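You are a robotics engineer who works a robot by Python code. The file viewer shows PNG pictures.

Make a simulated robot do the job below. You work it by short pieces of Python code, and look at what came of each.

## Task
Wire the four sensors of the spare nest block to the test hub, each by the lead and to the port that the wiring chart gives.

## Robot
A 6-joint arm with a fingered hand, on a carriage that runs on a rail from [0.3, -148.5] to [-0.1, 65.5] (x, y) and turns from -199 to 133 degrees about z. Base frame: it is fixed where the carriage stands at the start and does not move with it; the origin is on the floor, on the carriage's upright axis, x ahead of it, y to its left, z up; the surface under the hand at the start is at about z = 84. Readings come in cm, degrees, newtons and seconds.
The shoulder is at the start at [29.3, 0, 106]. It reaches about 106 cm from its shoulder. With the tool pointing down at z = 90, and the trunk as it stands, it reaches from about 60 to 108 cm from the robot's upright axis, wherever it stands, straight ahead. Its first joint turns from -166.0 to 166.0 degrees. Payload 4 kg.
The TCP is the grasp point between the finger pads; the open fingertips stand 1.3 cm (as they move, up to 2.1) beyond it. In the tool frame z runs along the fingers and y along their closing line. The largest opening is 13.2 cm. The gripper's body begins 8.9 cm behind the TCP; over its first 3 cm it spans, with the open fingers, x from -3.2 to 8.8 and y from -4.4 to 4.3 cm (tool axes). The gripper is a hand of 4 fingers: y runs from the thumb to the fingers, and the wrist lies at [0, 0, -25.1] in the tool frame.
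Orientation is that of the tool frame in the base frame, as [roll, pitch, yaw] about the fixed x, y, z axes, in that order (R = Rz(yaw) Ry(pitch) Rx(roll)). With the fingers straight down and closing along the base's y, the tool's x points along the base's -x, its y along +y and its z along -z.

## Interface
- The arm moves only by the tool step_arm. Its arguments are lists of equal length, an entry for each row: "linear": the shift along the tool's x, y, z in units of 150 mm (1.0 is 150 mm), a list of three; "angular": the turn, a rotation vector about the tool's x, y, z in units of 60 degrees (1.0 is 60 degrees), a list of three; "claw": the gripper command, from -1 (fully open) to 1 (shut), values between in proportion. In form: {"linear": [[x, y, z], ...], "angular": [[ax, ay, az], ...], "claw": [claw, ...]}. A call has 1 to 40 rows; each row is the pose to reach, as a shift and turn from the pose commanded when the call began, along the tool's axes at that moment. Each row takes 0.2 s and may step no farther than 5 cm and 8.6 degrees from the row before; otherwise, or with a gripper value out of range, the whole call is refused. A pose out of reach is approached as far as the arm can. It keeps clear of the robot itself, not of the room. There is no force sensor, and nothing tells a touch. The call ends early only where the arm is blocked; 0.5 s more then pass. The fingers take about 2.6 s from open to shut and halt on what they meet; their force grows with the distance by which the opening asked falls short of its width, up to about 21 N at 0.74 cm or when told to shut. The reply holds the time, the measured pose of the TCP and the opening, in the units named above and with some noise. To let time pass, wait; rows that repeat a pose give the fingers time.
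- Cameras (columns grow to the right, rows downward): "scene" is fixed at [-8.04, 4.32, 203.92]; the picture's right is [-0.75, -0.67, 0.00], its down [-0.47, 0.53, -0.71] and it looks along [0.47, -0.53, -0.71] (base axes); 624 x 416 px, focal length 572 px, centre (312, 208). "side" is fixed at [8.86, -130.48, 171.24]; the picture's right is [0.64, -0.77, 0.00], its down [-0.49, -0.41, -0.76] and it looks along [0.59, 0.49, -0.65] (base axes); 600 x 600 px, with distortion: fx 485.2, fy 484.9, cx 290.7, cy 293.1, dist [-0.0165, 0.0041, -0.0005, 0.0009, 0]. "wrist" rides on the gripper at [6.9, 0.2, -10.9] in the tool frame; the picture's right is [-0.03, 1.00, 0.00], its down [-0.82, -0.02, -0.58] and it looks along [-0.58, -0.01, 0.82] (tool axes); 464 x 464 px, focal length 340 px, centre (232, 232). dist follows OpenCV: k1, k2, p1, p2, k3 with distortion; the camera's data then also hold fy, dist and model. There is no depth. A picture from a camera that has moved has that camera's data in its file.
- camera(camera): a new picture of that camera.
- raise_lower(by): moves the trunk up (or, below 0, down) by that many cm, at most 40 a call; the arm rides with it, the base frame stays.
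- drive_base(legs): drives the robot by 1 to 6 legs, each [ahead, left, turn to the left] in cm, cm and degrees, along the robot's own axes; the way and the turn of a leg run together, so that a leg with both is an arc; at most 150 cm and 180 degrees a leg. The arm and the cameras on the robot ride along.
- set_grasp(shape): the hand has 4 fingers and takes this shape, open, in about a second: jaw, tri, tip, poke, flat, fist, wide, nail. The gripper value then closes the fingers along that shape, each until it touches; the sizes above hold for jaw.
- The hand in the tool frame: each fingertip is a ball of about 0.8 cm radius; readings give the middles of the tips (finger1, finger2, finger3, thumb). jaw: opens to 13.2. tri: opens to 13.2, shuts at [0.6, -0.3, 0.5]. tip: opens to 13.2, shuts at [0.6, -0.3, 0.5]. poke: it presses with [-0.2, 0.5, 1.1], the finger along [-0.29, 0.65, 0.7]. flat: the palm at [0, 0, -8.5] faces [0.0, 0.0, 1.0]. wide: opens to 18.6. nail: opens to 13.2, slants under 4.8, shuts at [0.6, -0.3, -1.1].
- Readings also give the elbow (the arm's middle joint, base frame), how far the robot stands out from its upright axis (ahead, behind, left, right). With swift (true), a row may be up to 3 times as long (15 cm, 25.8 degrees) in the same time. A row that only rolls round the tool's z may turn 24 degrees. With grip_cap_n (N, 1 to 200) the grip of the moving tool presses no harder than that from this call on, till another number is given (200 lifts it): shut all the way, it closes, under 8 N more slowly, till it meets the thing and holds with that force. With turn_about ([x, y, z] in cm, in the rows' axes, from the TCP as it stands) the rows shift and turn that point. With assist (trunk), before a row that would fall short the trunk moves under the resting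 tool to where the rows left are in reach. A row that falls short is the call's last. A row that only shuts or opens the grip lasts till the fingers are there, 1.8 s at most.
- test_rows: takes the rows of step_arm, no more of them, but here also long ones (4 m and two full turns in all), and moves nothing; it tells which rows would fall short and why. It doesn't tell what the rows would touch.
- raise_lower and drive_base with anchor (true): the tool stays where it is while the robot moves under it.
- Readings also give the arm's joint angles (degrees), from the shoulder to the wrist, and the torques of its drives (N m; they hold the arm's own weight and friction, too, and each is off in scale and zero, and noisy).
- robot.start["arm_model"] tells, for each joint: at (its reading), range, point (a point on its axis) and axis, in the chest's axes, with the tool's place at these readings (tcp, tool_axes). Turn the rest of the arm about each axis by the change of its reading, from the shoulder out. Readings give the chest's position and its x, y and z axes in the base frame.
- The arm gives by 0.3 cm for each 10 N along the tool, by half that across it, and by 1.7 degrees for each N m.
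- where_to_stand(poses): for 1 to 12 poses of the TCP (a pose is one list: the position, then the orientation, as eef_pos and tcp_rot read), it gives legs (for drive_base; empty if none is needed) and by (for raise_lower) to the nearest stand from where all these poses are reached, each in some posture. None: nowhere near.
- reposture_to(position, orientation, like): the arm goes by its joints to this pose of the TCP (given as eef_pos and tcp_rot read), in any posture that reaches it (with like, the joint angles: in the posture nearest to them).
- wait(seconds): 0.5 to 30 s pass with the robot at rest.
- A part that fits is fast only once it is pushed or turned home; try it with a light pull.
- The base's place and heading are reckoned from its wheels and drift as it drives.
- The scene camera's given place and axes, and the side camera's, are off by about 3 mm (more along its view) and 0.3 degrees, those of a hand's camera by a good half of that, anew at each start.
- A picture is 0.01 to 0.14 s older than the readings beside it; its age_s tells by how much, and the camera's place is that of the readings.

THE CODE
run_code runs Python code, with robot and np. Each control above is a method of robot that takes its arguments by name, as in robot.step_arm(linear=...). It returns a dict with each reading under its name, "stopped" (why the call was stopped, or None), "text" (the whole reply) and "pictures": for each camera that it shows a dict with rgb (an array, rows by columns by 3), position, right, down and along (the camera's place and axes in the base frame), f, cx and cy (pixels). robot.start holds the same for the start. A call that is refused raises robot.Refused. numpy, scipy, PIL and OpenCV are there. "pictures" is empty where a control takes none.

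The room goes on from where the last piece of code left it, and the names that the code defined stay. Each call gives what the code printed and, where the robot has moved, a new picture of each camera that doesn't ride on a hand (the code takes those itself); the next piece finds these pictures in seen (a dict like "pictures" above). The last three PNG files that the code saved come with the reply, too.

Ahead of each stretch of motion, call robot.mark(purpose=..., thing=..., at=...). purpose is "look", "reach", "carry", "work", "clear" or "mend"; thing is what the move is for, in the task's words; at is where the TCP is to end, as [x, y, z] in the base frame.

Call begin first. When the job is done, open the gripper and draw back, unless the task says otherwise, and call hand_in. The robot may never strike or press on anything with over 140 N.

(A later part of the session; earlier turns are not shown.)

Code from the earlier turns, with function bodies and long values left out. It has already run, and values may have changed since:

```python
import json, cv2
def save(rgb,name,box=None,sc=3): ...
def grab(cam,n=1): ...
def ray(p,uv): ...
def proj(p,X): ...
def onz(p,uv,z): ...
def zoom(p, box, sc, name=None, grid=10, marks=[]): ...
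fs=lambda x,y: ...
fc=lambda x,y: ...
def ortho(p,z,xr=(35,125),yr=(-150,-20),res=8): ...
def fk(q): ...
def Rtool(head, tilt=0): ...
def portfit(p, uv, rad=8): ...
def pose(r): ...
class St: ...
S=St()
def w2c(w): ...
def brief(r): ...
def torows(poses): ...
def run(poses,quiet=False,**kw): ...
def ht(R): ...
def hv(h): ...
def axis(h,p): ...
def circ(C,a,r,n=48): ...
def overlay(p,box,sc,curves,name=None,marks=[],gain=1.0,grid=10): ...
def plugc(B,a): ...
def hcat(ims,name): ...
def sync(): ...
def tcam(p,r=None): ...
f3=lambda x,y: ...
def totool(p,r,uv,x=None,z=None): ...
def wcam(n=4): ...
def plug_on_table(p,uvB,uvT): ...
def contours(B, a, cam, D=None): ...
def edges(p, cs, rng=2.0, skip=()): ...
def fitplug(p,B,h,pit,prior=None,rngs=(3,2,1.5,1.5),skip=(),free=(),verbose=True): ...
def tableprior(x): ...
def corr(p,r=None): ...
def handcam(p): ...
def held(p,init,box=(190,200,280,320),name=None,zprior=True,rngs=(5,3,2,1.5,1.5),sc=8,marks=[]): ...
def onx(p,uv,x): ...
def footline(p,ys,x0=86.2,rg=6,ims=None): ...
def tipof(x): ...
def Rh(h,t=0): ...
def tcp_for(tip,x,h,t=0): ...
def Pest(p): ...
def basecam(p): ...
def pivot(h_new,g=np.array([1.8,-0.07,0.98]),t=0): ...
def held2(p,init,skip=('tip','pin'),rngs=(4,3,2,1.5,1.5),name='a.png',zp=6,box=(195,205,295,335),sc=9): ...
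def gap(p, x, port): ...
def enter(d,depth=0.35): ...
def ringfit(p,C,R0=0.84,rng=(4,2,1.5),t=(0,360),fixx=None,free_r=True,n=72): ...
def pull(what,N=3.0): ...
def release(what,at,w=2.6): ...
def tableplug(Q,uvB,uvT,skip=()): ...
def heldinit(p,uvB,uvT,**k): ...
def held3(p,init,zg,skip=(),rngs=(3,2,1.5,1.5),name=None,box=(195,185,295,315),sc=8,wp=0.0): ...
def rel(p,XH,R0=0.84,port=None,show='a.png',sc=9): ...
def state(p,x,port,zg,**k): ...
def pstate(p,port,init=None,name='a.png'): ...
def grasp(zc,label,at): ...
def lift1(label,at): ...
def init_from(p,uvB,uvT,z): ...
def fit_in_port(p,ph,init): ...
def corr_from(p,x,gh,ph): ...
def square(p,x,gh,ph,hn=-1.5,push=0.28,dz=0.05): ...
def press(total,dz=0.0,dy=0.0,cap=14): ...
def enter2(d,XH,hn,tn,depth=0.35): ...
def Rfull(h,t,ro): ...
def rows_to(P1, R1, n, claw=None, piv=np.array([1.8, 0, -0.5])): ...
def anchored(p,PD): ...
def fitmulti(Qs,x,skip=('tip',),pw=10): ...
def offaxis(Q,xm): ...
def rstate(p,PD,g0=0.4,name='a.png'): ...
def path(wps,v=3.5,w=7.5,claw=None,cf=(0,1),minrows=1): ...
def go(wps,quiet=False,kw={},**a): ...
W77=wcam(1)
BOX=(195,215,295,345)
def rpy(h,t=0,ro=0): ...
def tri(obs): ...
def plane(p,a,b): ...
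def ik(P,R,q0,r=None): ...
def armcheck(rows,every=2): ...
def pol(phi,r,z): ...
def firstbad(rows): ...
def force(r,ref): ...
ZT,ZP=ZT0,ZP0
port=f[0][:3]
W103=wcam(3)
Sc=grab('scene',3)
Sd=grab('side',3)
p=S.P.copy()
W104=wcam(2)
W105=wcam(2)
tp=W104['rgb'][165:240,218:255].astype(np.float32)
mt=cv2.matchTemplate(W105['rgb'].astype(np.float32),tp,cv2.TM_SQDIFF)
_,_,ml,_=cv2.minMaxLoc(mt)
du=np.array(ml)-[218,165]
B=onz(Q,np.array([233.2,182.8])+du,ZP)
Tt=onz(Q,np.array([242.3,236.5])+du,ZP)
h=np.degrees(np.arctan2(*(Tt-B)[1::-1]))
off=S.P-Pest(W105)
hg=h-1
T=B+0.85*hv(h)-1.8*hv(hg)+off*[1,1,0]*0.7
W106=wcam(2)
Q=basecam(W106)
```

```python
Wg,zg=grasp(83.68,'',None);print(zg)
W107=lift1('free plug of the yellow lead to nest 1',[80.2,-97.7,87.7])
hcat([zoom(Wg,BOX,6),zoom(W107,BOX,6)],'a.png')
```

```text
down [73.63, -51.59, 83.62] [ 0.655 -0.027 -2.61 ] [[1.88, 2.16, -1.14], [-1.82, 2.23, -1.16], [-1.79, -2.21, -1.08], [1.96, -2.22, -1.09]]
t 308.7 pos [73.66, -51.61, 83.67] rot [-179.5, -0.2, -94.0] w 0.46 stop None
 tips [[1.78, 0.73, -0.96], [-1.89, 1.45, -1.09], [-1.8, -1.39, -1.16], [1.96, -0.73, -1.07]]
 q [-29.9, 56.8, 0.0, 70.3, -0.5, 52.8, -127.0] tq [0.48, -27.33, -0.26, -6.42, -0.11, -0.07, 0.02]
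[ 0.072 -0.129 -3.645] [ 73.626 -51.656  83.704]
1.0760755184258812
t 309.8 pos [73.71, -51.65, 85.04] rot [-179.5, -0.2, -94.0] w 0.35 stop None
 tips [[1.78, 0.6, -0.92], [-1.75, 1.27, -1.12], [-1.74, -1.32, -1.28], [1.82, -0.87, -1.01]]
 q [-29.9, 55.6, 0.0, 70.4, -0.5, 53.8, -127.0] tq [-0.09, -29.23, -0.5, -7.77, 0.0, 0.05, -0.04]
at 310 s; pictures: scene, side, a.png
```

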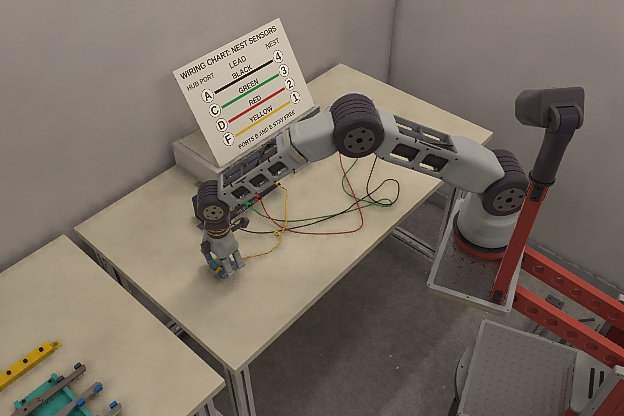

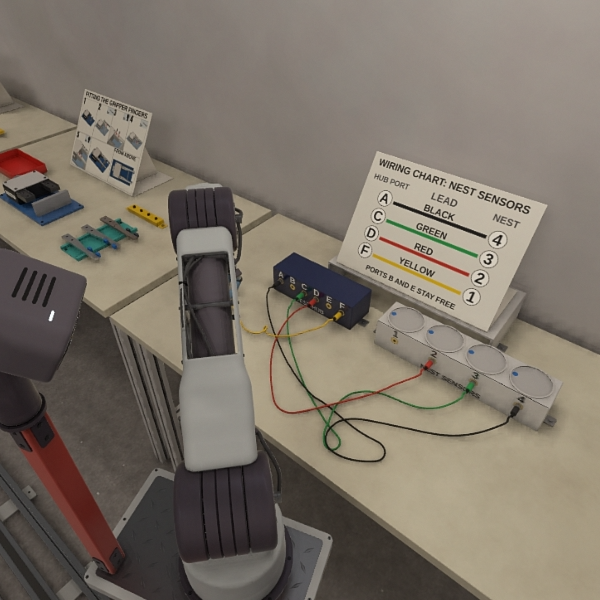

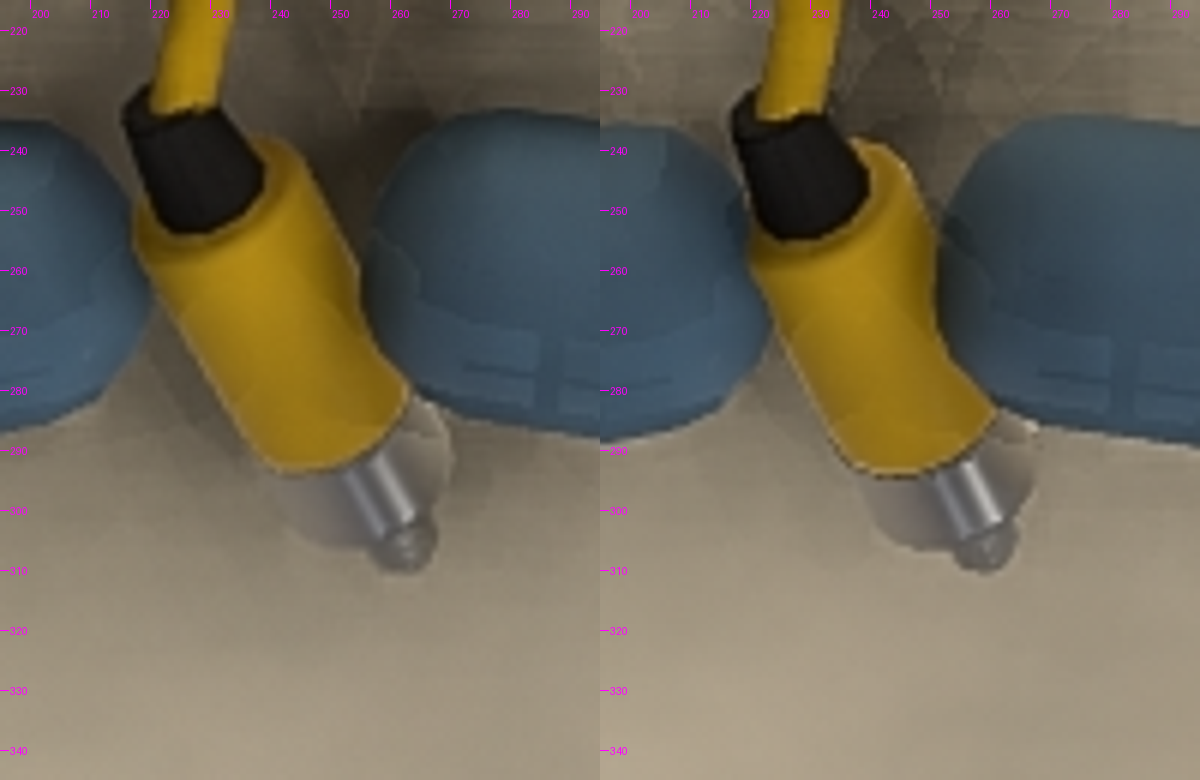

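```python
ZG=0.96
XH,im=held3(W107,init_from(W107,(234,247.5),(259,306),ZG),ZG,box=BOX,sc=7);print(XH)
XW=85.98;port=np.array([XW,-97.7,88.66]);he=-13.5
T=tcp_for(port-[1.5,0,0],XH,he);print(T,he)
robot.mark(purpose='carry',thing='free plug of the yellow lead to nest 1',at=list(T))
go([([72.5,-54,91],82,0),([67,-68,100],55,0),([64.5,-86,100],20,0),([70,-96.5,93.5],-5,0),(T-[2.5,0,-0.4],he,0),(T,he,0)],v=3.3,w=7.5)
REF=S.r['joint torques']
W108=wcam(3)
XH2,im2=held3(W108,XH,ZG,box=BOX,sc=7);print(XH2)
hcat([im,im2],'a.png')
zoom(W108,(0,0,464,464),2,'b.png',grid=50)
```

```text
fit n 99 rms 0.6 [ 1.203 -0.226  0.985 19.006 -2.149]
 tip [4.557 0.929 0.851] grip [ 1.8   -0.02   0.961] tip px [259.347 306.156]
[ 1.203 -0.226  0.985 19.006 -2.149]
[ 79.832 -97.54   87.809] -13.5
t 314.8 pos [79.67, -97.4, 87.74] rot [179.9, 0.4, 166.3] w 0.36 stop None
 tips [[1.82, 0.57, -1.08], [-1.75, 1.27, -1.12], [-1.74, -1.32, -1.28], [1.82, -0.87, -1.01]]
 q [11.4, 34.8, 0.0, 109.3, 0.0, 35.5, -69.1] tq [0.59, -22.58, -0.16, -5.81, 0.04, -0.08, -0.05]
fit n 93 rms 0.61 [ 1.221 -0.222  0.98  18.739 -1.864]
 tip [4.581 0.918 0.865] grip [ 1.8   -0.026  0.961] tip px [259.087 306.758]
[ 1.221 -0.222  0.98  18.739 -1.864]
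at 315 s; pictures: scene, side, a.png, b.png
```

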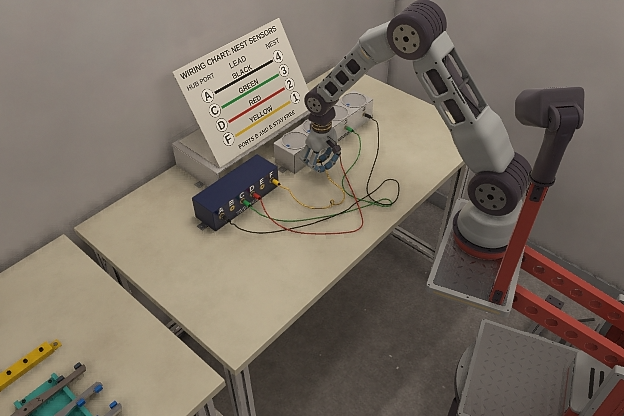

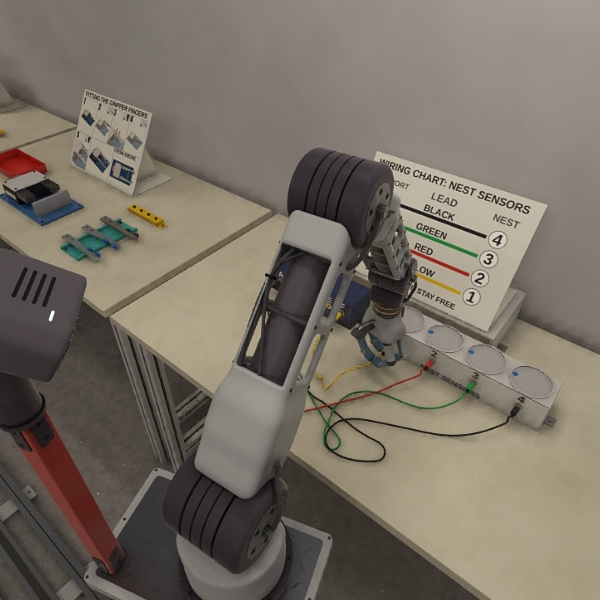

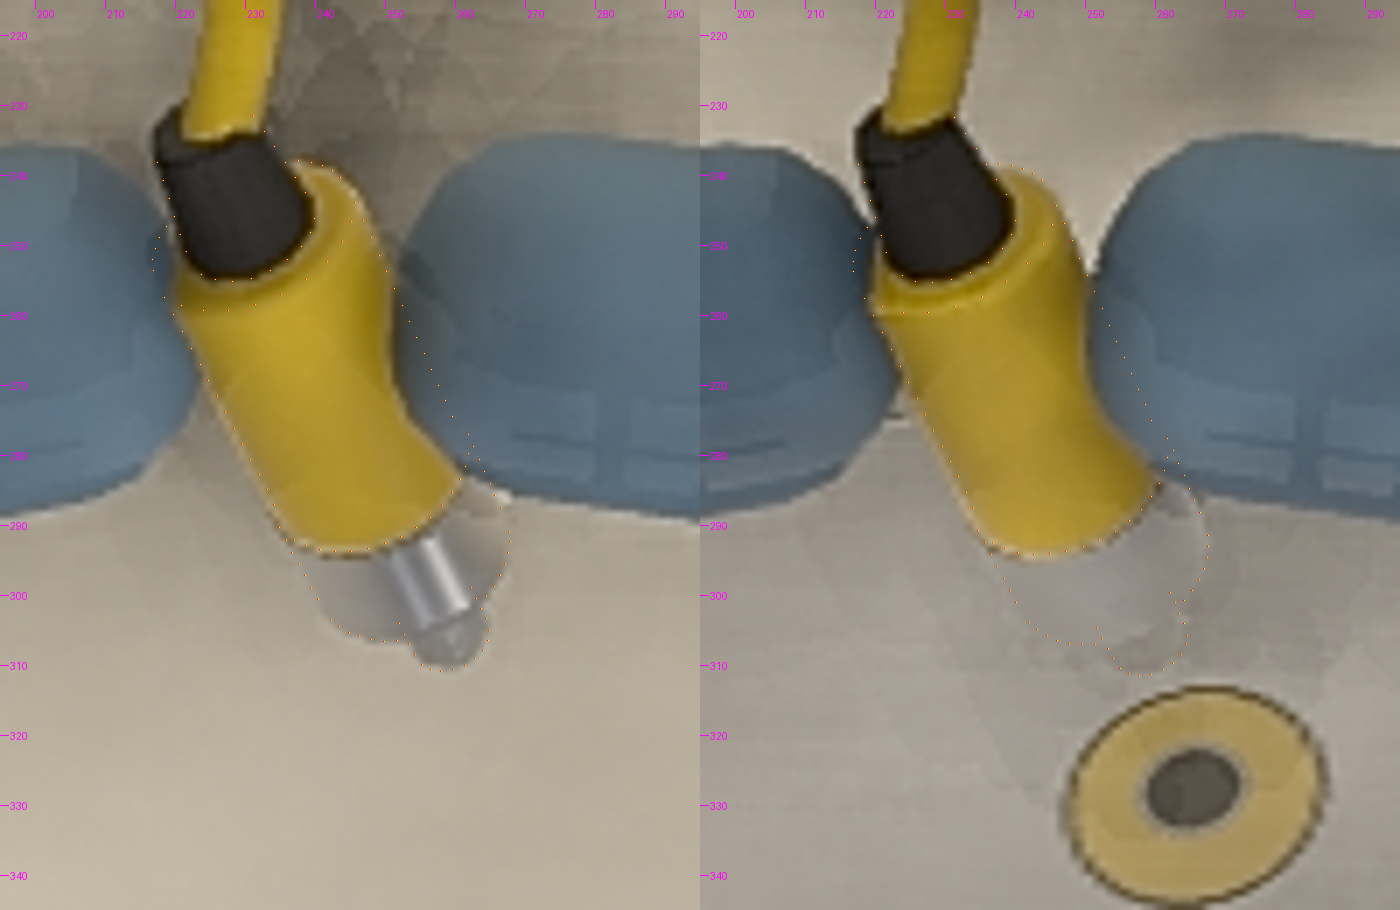

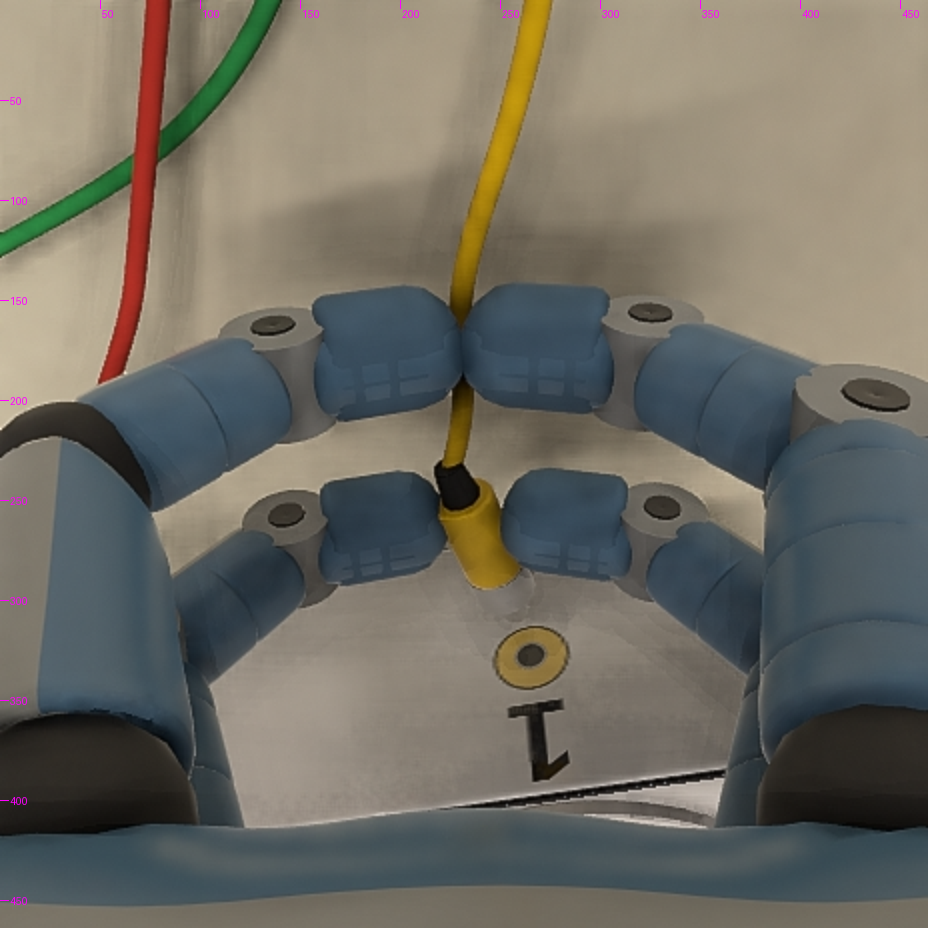

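```python
XH=(XH+XH2)/2;XH[3]=18.6
Q=basecam(W108);p0=onx(Q,(265.7,328.6),85.9)
f=ringfit(Q,p0,R0=0.823,free_r=False);print(f[:3])
XW=round(0.7*f[0][0]+0.3*85.95,2);print(XW)
d,port=rel(W108,XH,R0=0.823,port=f[0][:3],show='b.png')
d[2]+=0.03
if abs(d[1])<0.6 and abs(d[2])<0.5 and 1.0<d[0]<2.2:
    robot.mark(purpose='work',thing='yellow plug into nest port 1',at=list(S.P+d+[0.9,0,0]))
    enter(d,0.35)
    W109=wcam(3)
    x,g,gh,ph=pstate(W109,port,(0.6,XH[3],0));print(x,g,gh,corr_from(W109,x,gh,ph))
```

```text
(array([ 85.944, -97.648,  88.58 ,   0.823]), 72, np.float64(0.07281713920439717))
85.95
port [ 85.95  -97.649  88.575   0.824] 72 0.08 tip [ 84.339 -97.615  88.648] port-tip [ 1.611 -0.034 -0.073] Pest [ 79.684 -97.42   87.764] cmd [ 79.832 -97.54   87.809]
t 316.7 pos [81.74, -97.64, 87.83] rot [179.8, 0.4, 166.3] w 0.36 stop None
 tips [[1.82, 0.57, -1.08], [-1.75, 1.27, -1.12], [-1.74, -1.32, -1.28], [1.82, -0.87, -1.01]]
 q [11.9, 36.7, 0.0, 105.5, 0.0, 37.3, -69.7] tq [1.07, -23.95, -0.18, -7.96, -0.08, -1.17, 0.0]
port in hand [4.133 0.994 0.956] 40 0.21
 fit [ 0.96  -0.136  1.168 18.263 -3.522] gap 0.61 grip [1.8   0.142 1.113]
 axis [ 0.995  0.081 -0.055] F [ 4.462 -0.343  0.393] Pest [ 81.706 -97.596  87.729] cmd [ 81.793 -97.574  87.766]
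[ 0.96  -0.136  1.168 18.263 -3.522] 0.6133102848517358 [1.8   0.142 1.113] [ 0.     0.279 -0.141]
at 317 s; pictures: scene, side, b.png, a.png
```

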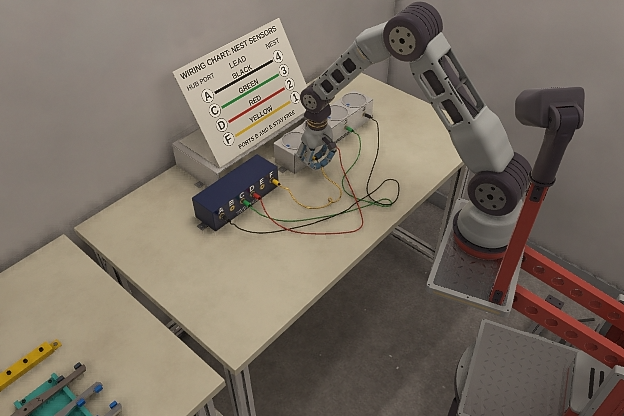

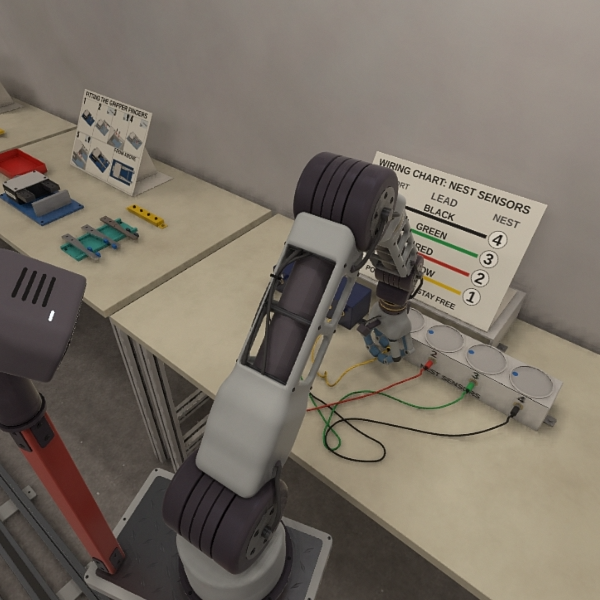

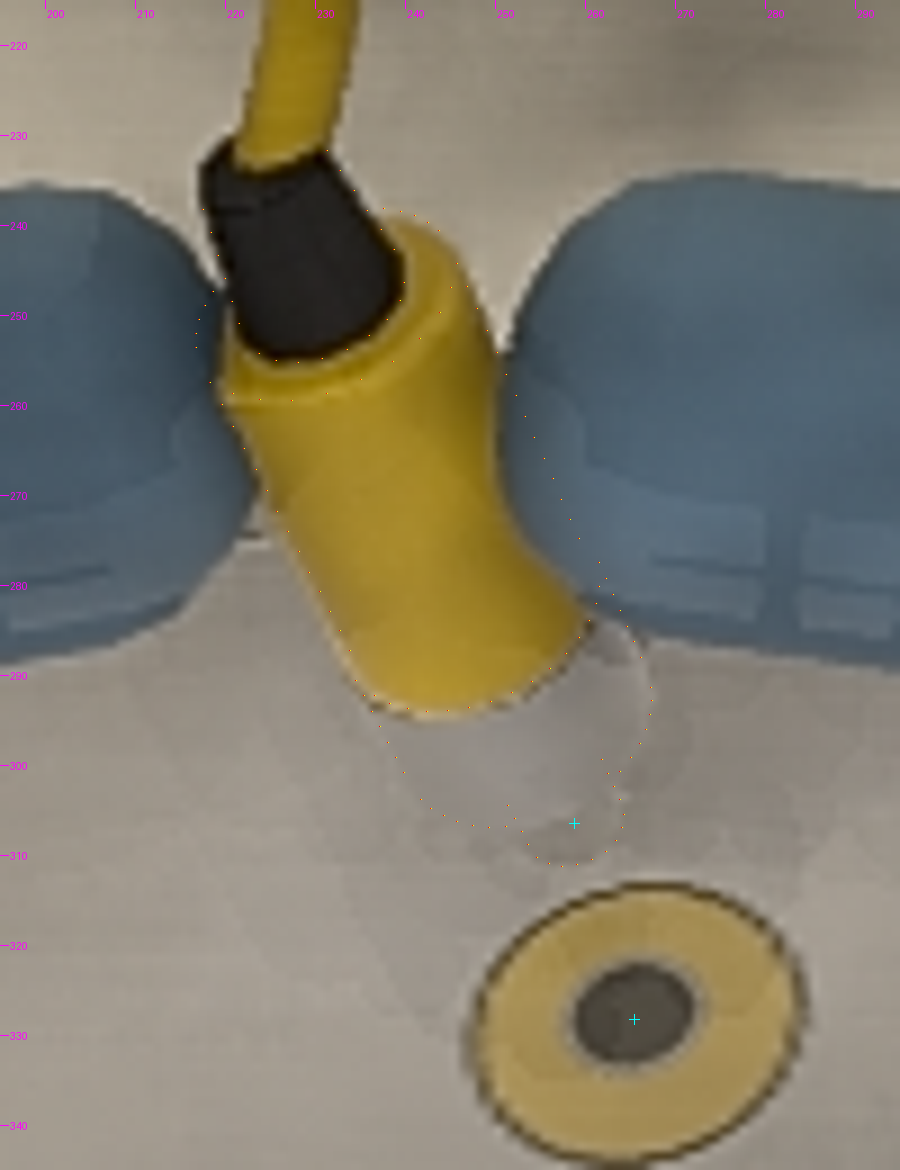

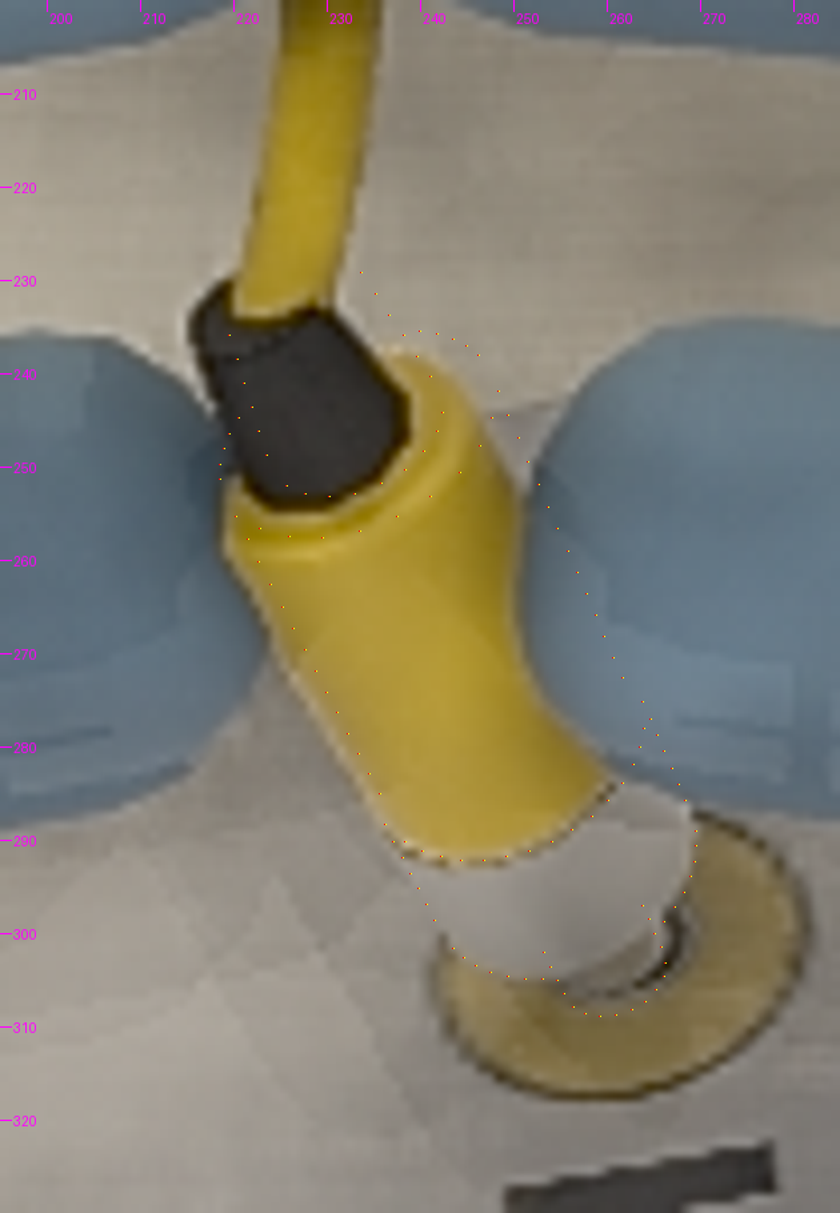

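```python
Q=basecam(W109);f=ringfit(Q,port,R0=0.823,free_r=False,t=(-5,185),n=50);print(f[:3],Q['M'].T@(f[0][:3]-Pest(W109)))
x,g,gh,ph=pstate(W109,port,(0.62,22.5,-2),name='b.png');print(x,g,gh,corr_from(W109,x,gh,ph))
if abs(gh[1])<0.1:
    gh=gh.copy();gh[2]=min(gh[2],ph[2]+0.08)
    square(W109,x,gh,ph,hn=-3,push=0.2,dz=0.03)
    W110=wcam(3)
    x,g,gh,ph=pstate(W110,port,(0.5,6,-1));print(x,g,gh,corr_from(W110,x,gh,ph))
```

```text
(array([ 86.094, -97.623,  88.614,   0.823]), 50, np.float64(0.09521485358638844)) [4.276 1.009 0.856]
port in hand [4.133 0.994 0.956] 40 0.21
 fit [ 1.    -0.251  1.204 21.355 -4.228] gap 0.62 grip [1.8   0.062 1.141]
 axis [ 0.989  0.134 -0.067] F [ 4.462 -0.343  0.393] Pest [ 81.706 -97.596  87.729] cmd [ 81.793 -97.574  87.766]
[ 1.    -0.251  1.204 21.355 -4.228] 0.6194254335519336 [1.8   0.062 1.141] [ 0.     0.357 -0.168]
cor [ 0.     0.357 -0.033]
t 318.0 pos [81.81, -97.5, 87.75] rot [179.8, 0.4, 176.6] w 0.33 stop None
 tips [[1.85, 0.58, -1.01], [-1.8, 1.06, -1.16], [-1.74, -1.32, -1.28], [1.82, -0.87, -1.01]]
 q [11.8, 36.9, 0.0, 105.2, 0.1, 37.5, -79.8] tq [-0.46, -23.01, -0.44, -8.34, 0.09, -1.17, -0.1]
port in hand [4.143 0.128 0.922] 40 0.17
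 fit [ 0.896 -0.217  1.202  5.858 -4.944] gap 0.52 grip [ 1.8   -0.125  1.123]
 axis [ 0.996  0.043 -0.078] F [ 4.471  1.681 -0.309] Pest [ 81.814 -97.481  87.739] cmd [ 81.957 -97.544  87.733]
[ 0.896 -0.217  1.202  5.858 -4.944] 0.5179572463294608 [ 1.8   -0.125  1.123] [ 0.     0.114 -0.183]
at 318 s; pictures: scene, side, b.png, a.png
```

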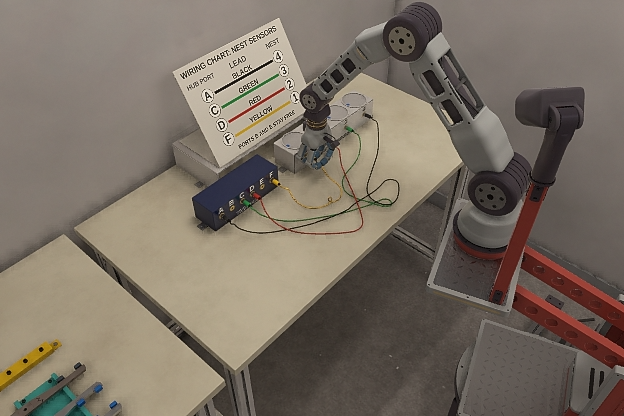

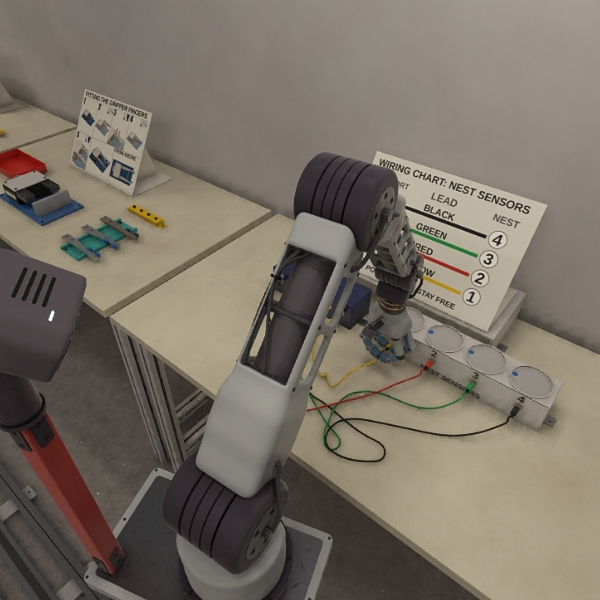

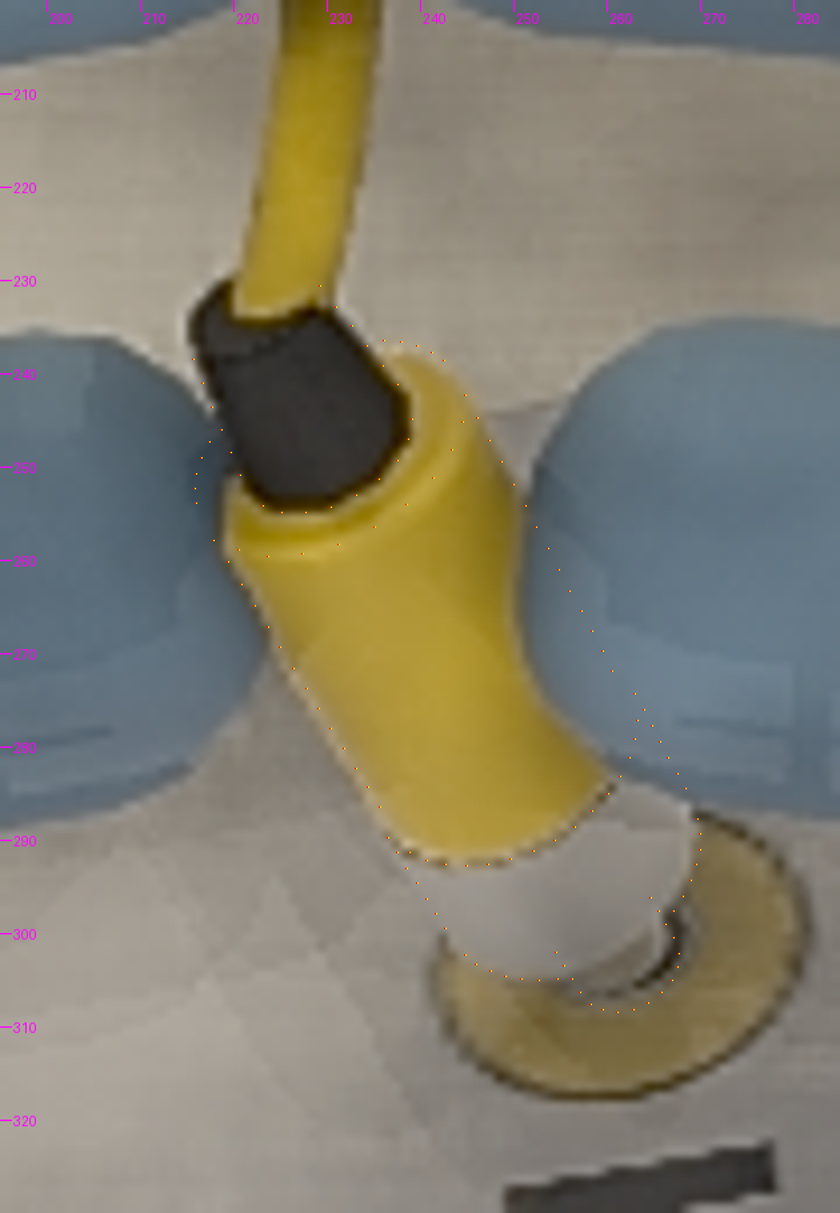

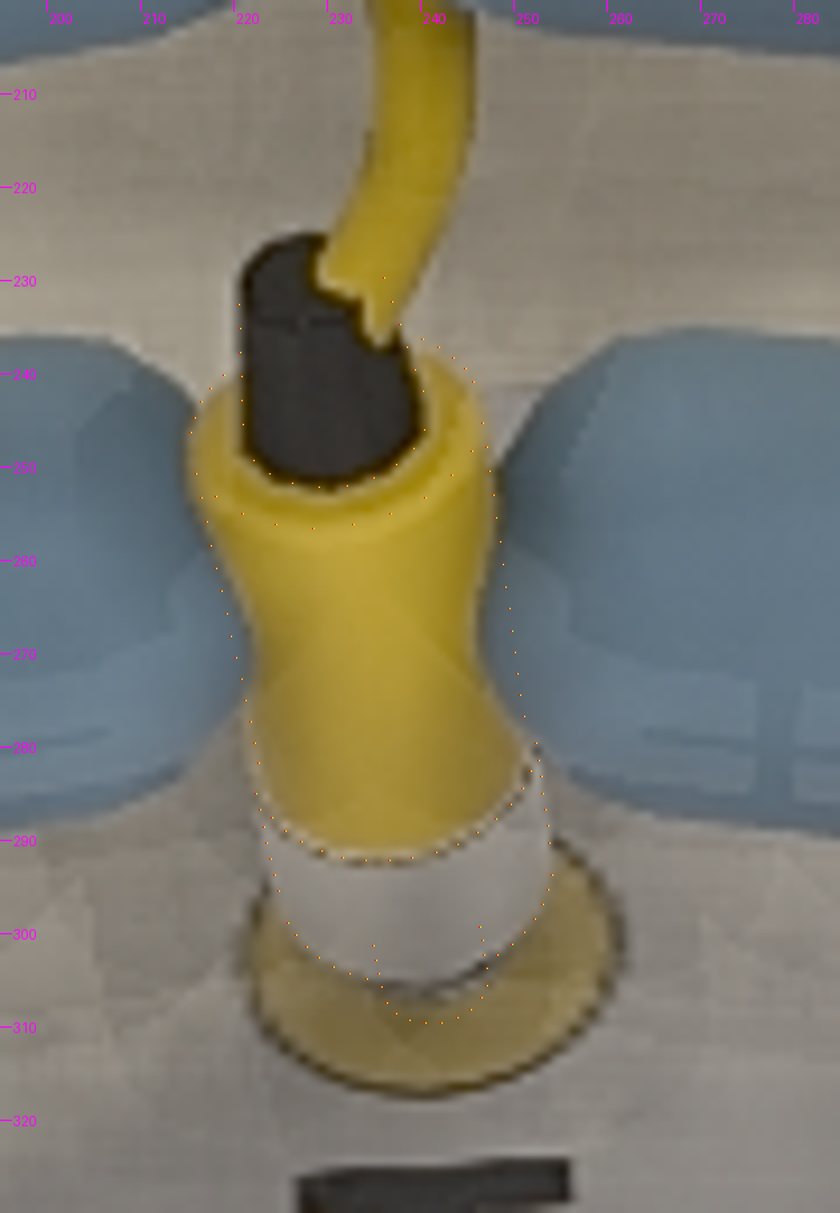

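```python
press(1.05,dz=-0.11,dy=0.12)
W111=wcam(3)
x,g,gh,ph=pstate(W111,port,(0.1,3,-1));print(x,g,gh,corr_from(W111,x,gh,ph))
```

```text
t 319.9 pos [82.64, -97.47, 87.54] rot [179.9, 0.4, 176.7] w 0.22 stop None
 tips [[1.79, 0.66, -1.09], [-1.81, 1.14, -1.33], [-1.84, -1.14, -1.25], [1.82, -0.87, -1.01]]
 q [11.8, 37.9, 0.0, 103.7, 0.1, 38.1, -79.9] tq [0.78, -25.73, -0.42, -11.27, -0.11, -2.92, -0.04]
port in hand [3.339 0.005 1.271] 40 0.22
 fit [ 0.634 -0.12   1.406  2.7   -3.028] gap -0.05 grip [ 1.8   -0.065  1.344]
 axis [ 0.999 -0.011 -0.047] F [11.544  0.695  0.29 ] Pest [ 82.624 -97.46   87.599] cmd [ 83.007 -97.424  87.623]
[ 0.634 -0.12   1.406  2.7   -3.028] -0.04899176237373393 [ 1.8   -0.065  1.344] [ 0.    -0.02  -0.065]
at 320 s; pictures: scene, side, a.png
```

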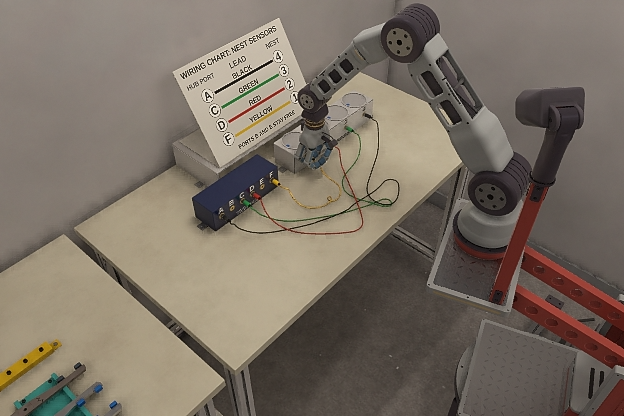

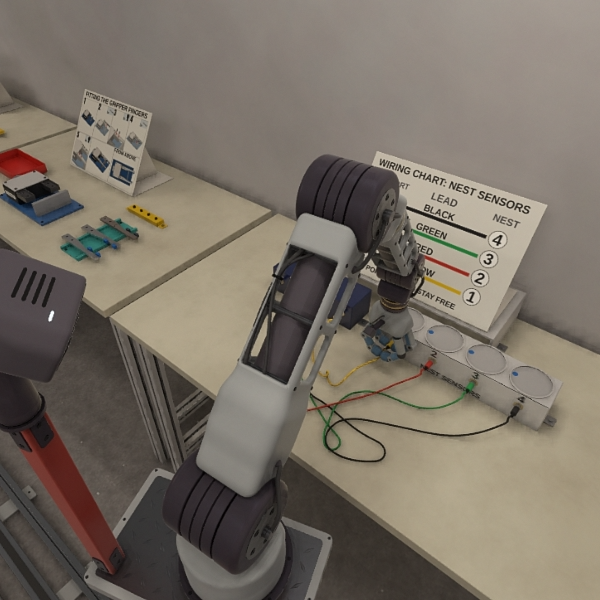

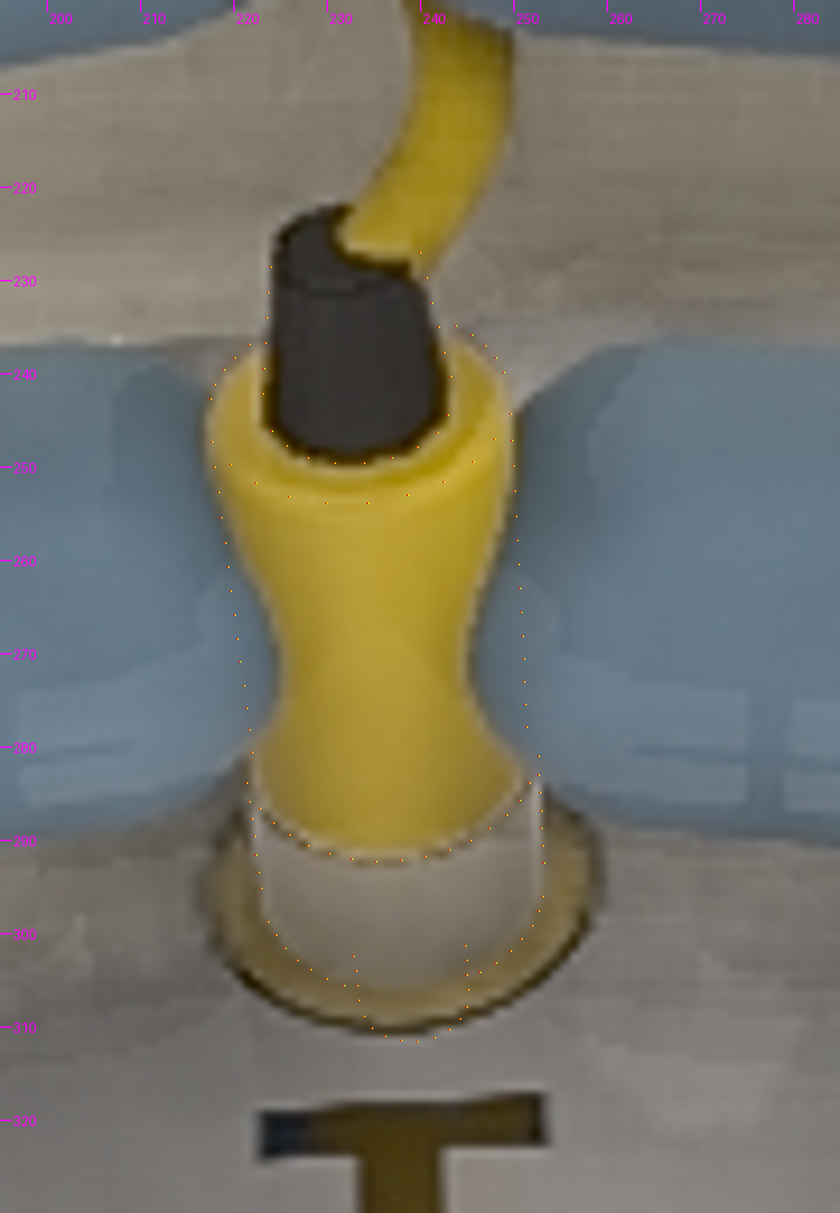

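```python
p=S.P.copy();run([(p+[0.17,0,0],S.R,1.0)])
W112=wcam(2);x,g,gh,ph=pstate(W112,port,(0.0,2.7,-2),name='b.png')
pull('yellow plug in nest port 1',N=4.5)
W113=wcam(3);x,g,gh,ph=pstate(W113,port,(0.0,2.7,-2))
```

```text
t 320.4 pos [82.58, -97.51, 87.44] rot [179.9, 0.4, 176.7] w 0.22 stop None
 tips [[1.79, 0.66, -1.09], [-1.81, 1.14, -1.33], [-1.84, -1.14, -1.25], [1.82, -0.87, -1.01]]
 q [11.8, 38.0, 0.0, 103.5, 0.1, 38.3, -79.9] tq [1.07, -26.42, -0.28, -13.56, -0.26, -4.16, -0.04]
port in hand [3.349 0.003 1.246] 40 0.19
 fit [ 0.654 -0.124  1.32   2.772 -1.643] gap -0.06 grip [ 1.8   -0.068  1.287]
 axis [ 1.    -0.009 -0.023] F [16.763  0.53  -0.54 ] Pest [ 82.614 -97.43   87.439] cmd [ 83.177 -97.424  87.623]
t 321.4 pos [82.33, -97.55, 87.53] rot [179.8, 0.5, 176.7] w 0.09 stop None
 tips [[1.77, 0.6, -0.93], [-1.81, 1.14, -1.33], [-1.84, -1.14, -1.25], [1.82, -0.87, -1.01]]
 q [11.8, 37.6, 0.0, 104.1, 0.1, 37.8, -80.0] tq [-0.23, -22.63, -0.15, -5.1, 0.25, 0.69, -0.06]
port in hand [3.634 0.023 1.051] 40 0.09
 fit [ 0.907 -0.101  1.097  2.655 -0.96 ] gap -0.03 grip [ 1.8   -0.059  1.082]
 axis [ 1.    -0.01  -0.009] F [-3.371  1.093  2.013] Pest [ 82.329 -97.541  87.5  ] cmd [ 82.393 -97.424  87.623]
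at 321 s; pictures: scene, side, b.png, a.png
```

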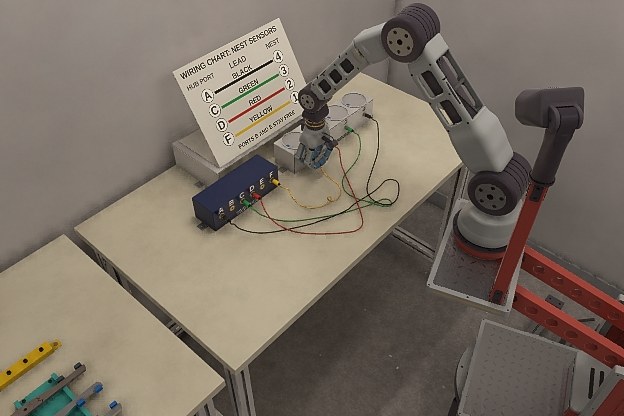

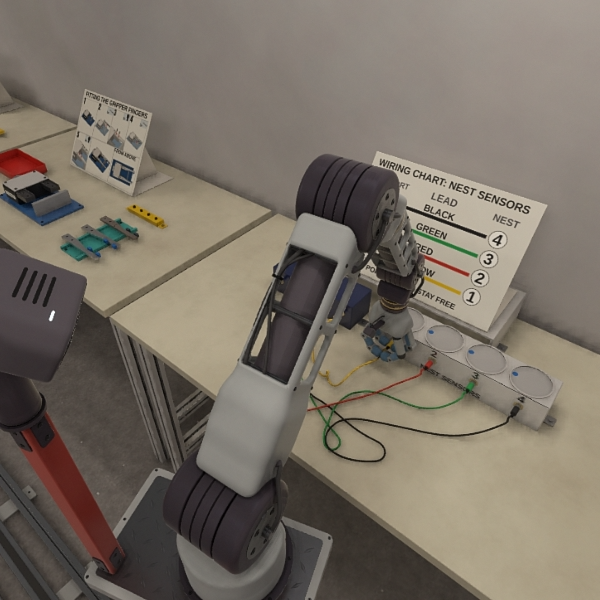

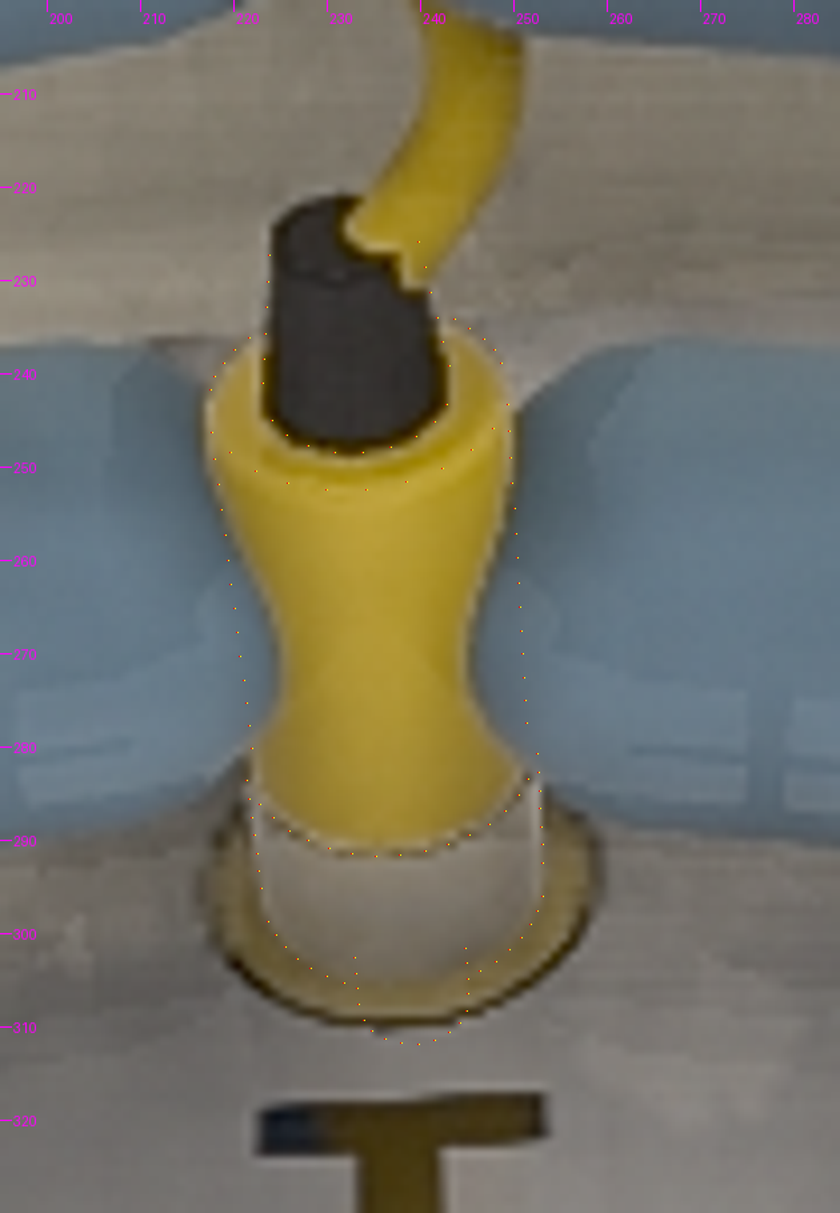

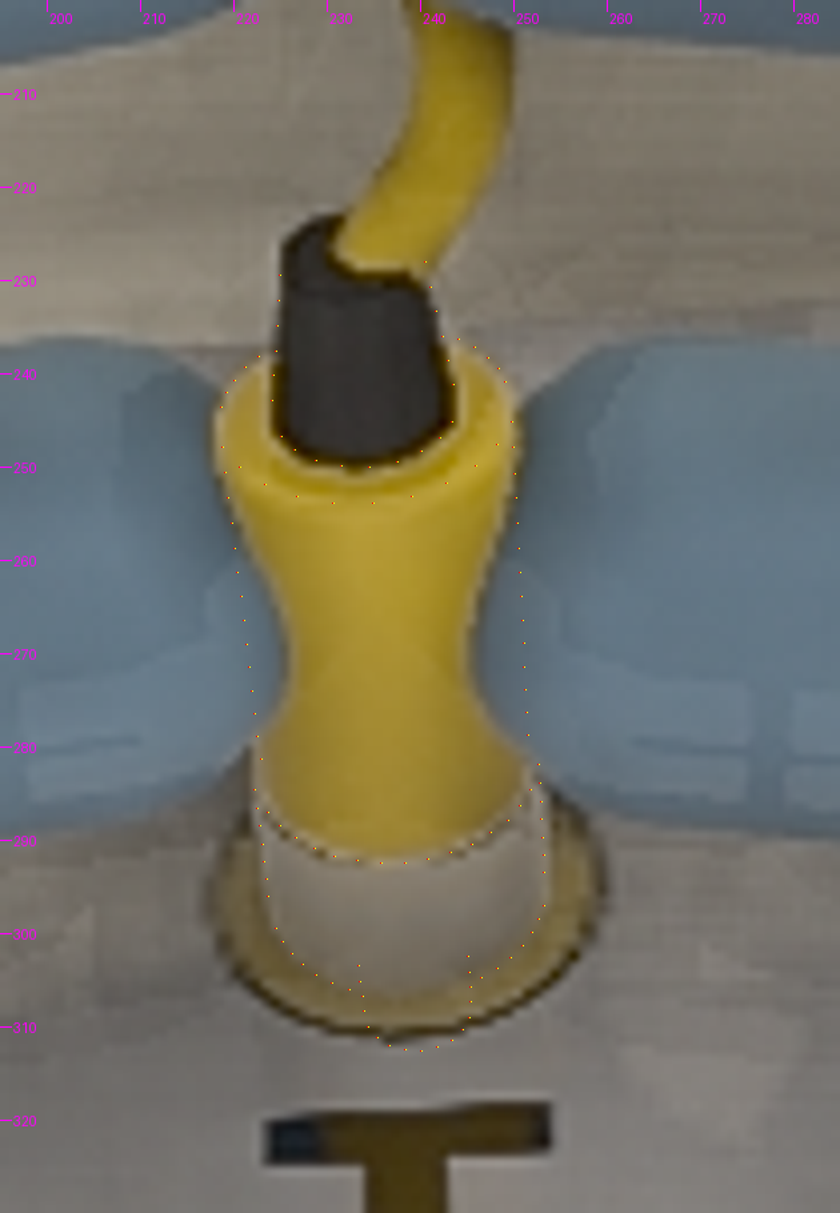

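```python
release('yellow plug in nest port 1',[66,-94,116])
p=S.P.copy()
go([(p+[-0.3,0,2.8],S.h,0),(p+[-3,0.5,8],S.h,0),([66,-94,116],0,0)],v=3.3,claw=-1,cf=(.3,1))
Sc=grab('scene',4);Sd=grab('side',4);W114=wcam(4)
zoom(W114,(0,0,464,464),2.3,'a.png',grid=0)
zoom(Sc,(180,80,420,250),5,'b.png',grid=0)
zoom(Sd,(250,240,570,480),4,'c.png',grid=0)
```

```text
t 325.4 pos [65.89, -93.9, 115.89] rot [-179.9, 0.2, 180.0] w 9.25 stop None
 tips [[1.74, 4.48, 0.36], [-1.79, 4.48, 0.4], [-1.78, -4.41, 0.45], [1.83, -4.62, 0.49]]
 q [3.8, -0.7, 0.0, 111.8, -0.2, 68.6, -75.1] tq [0.71, -10.34, -0.54, -8.28, 0.06, 0.06, -0.04]
at 326 s; pictures: scene, side, a.png, b.png, c.png
```

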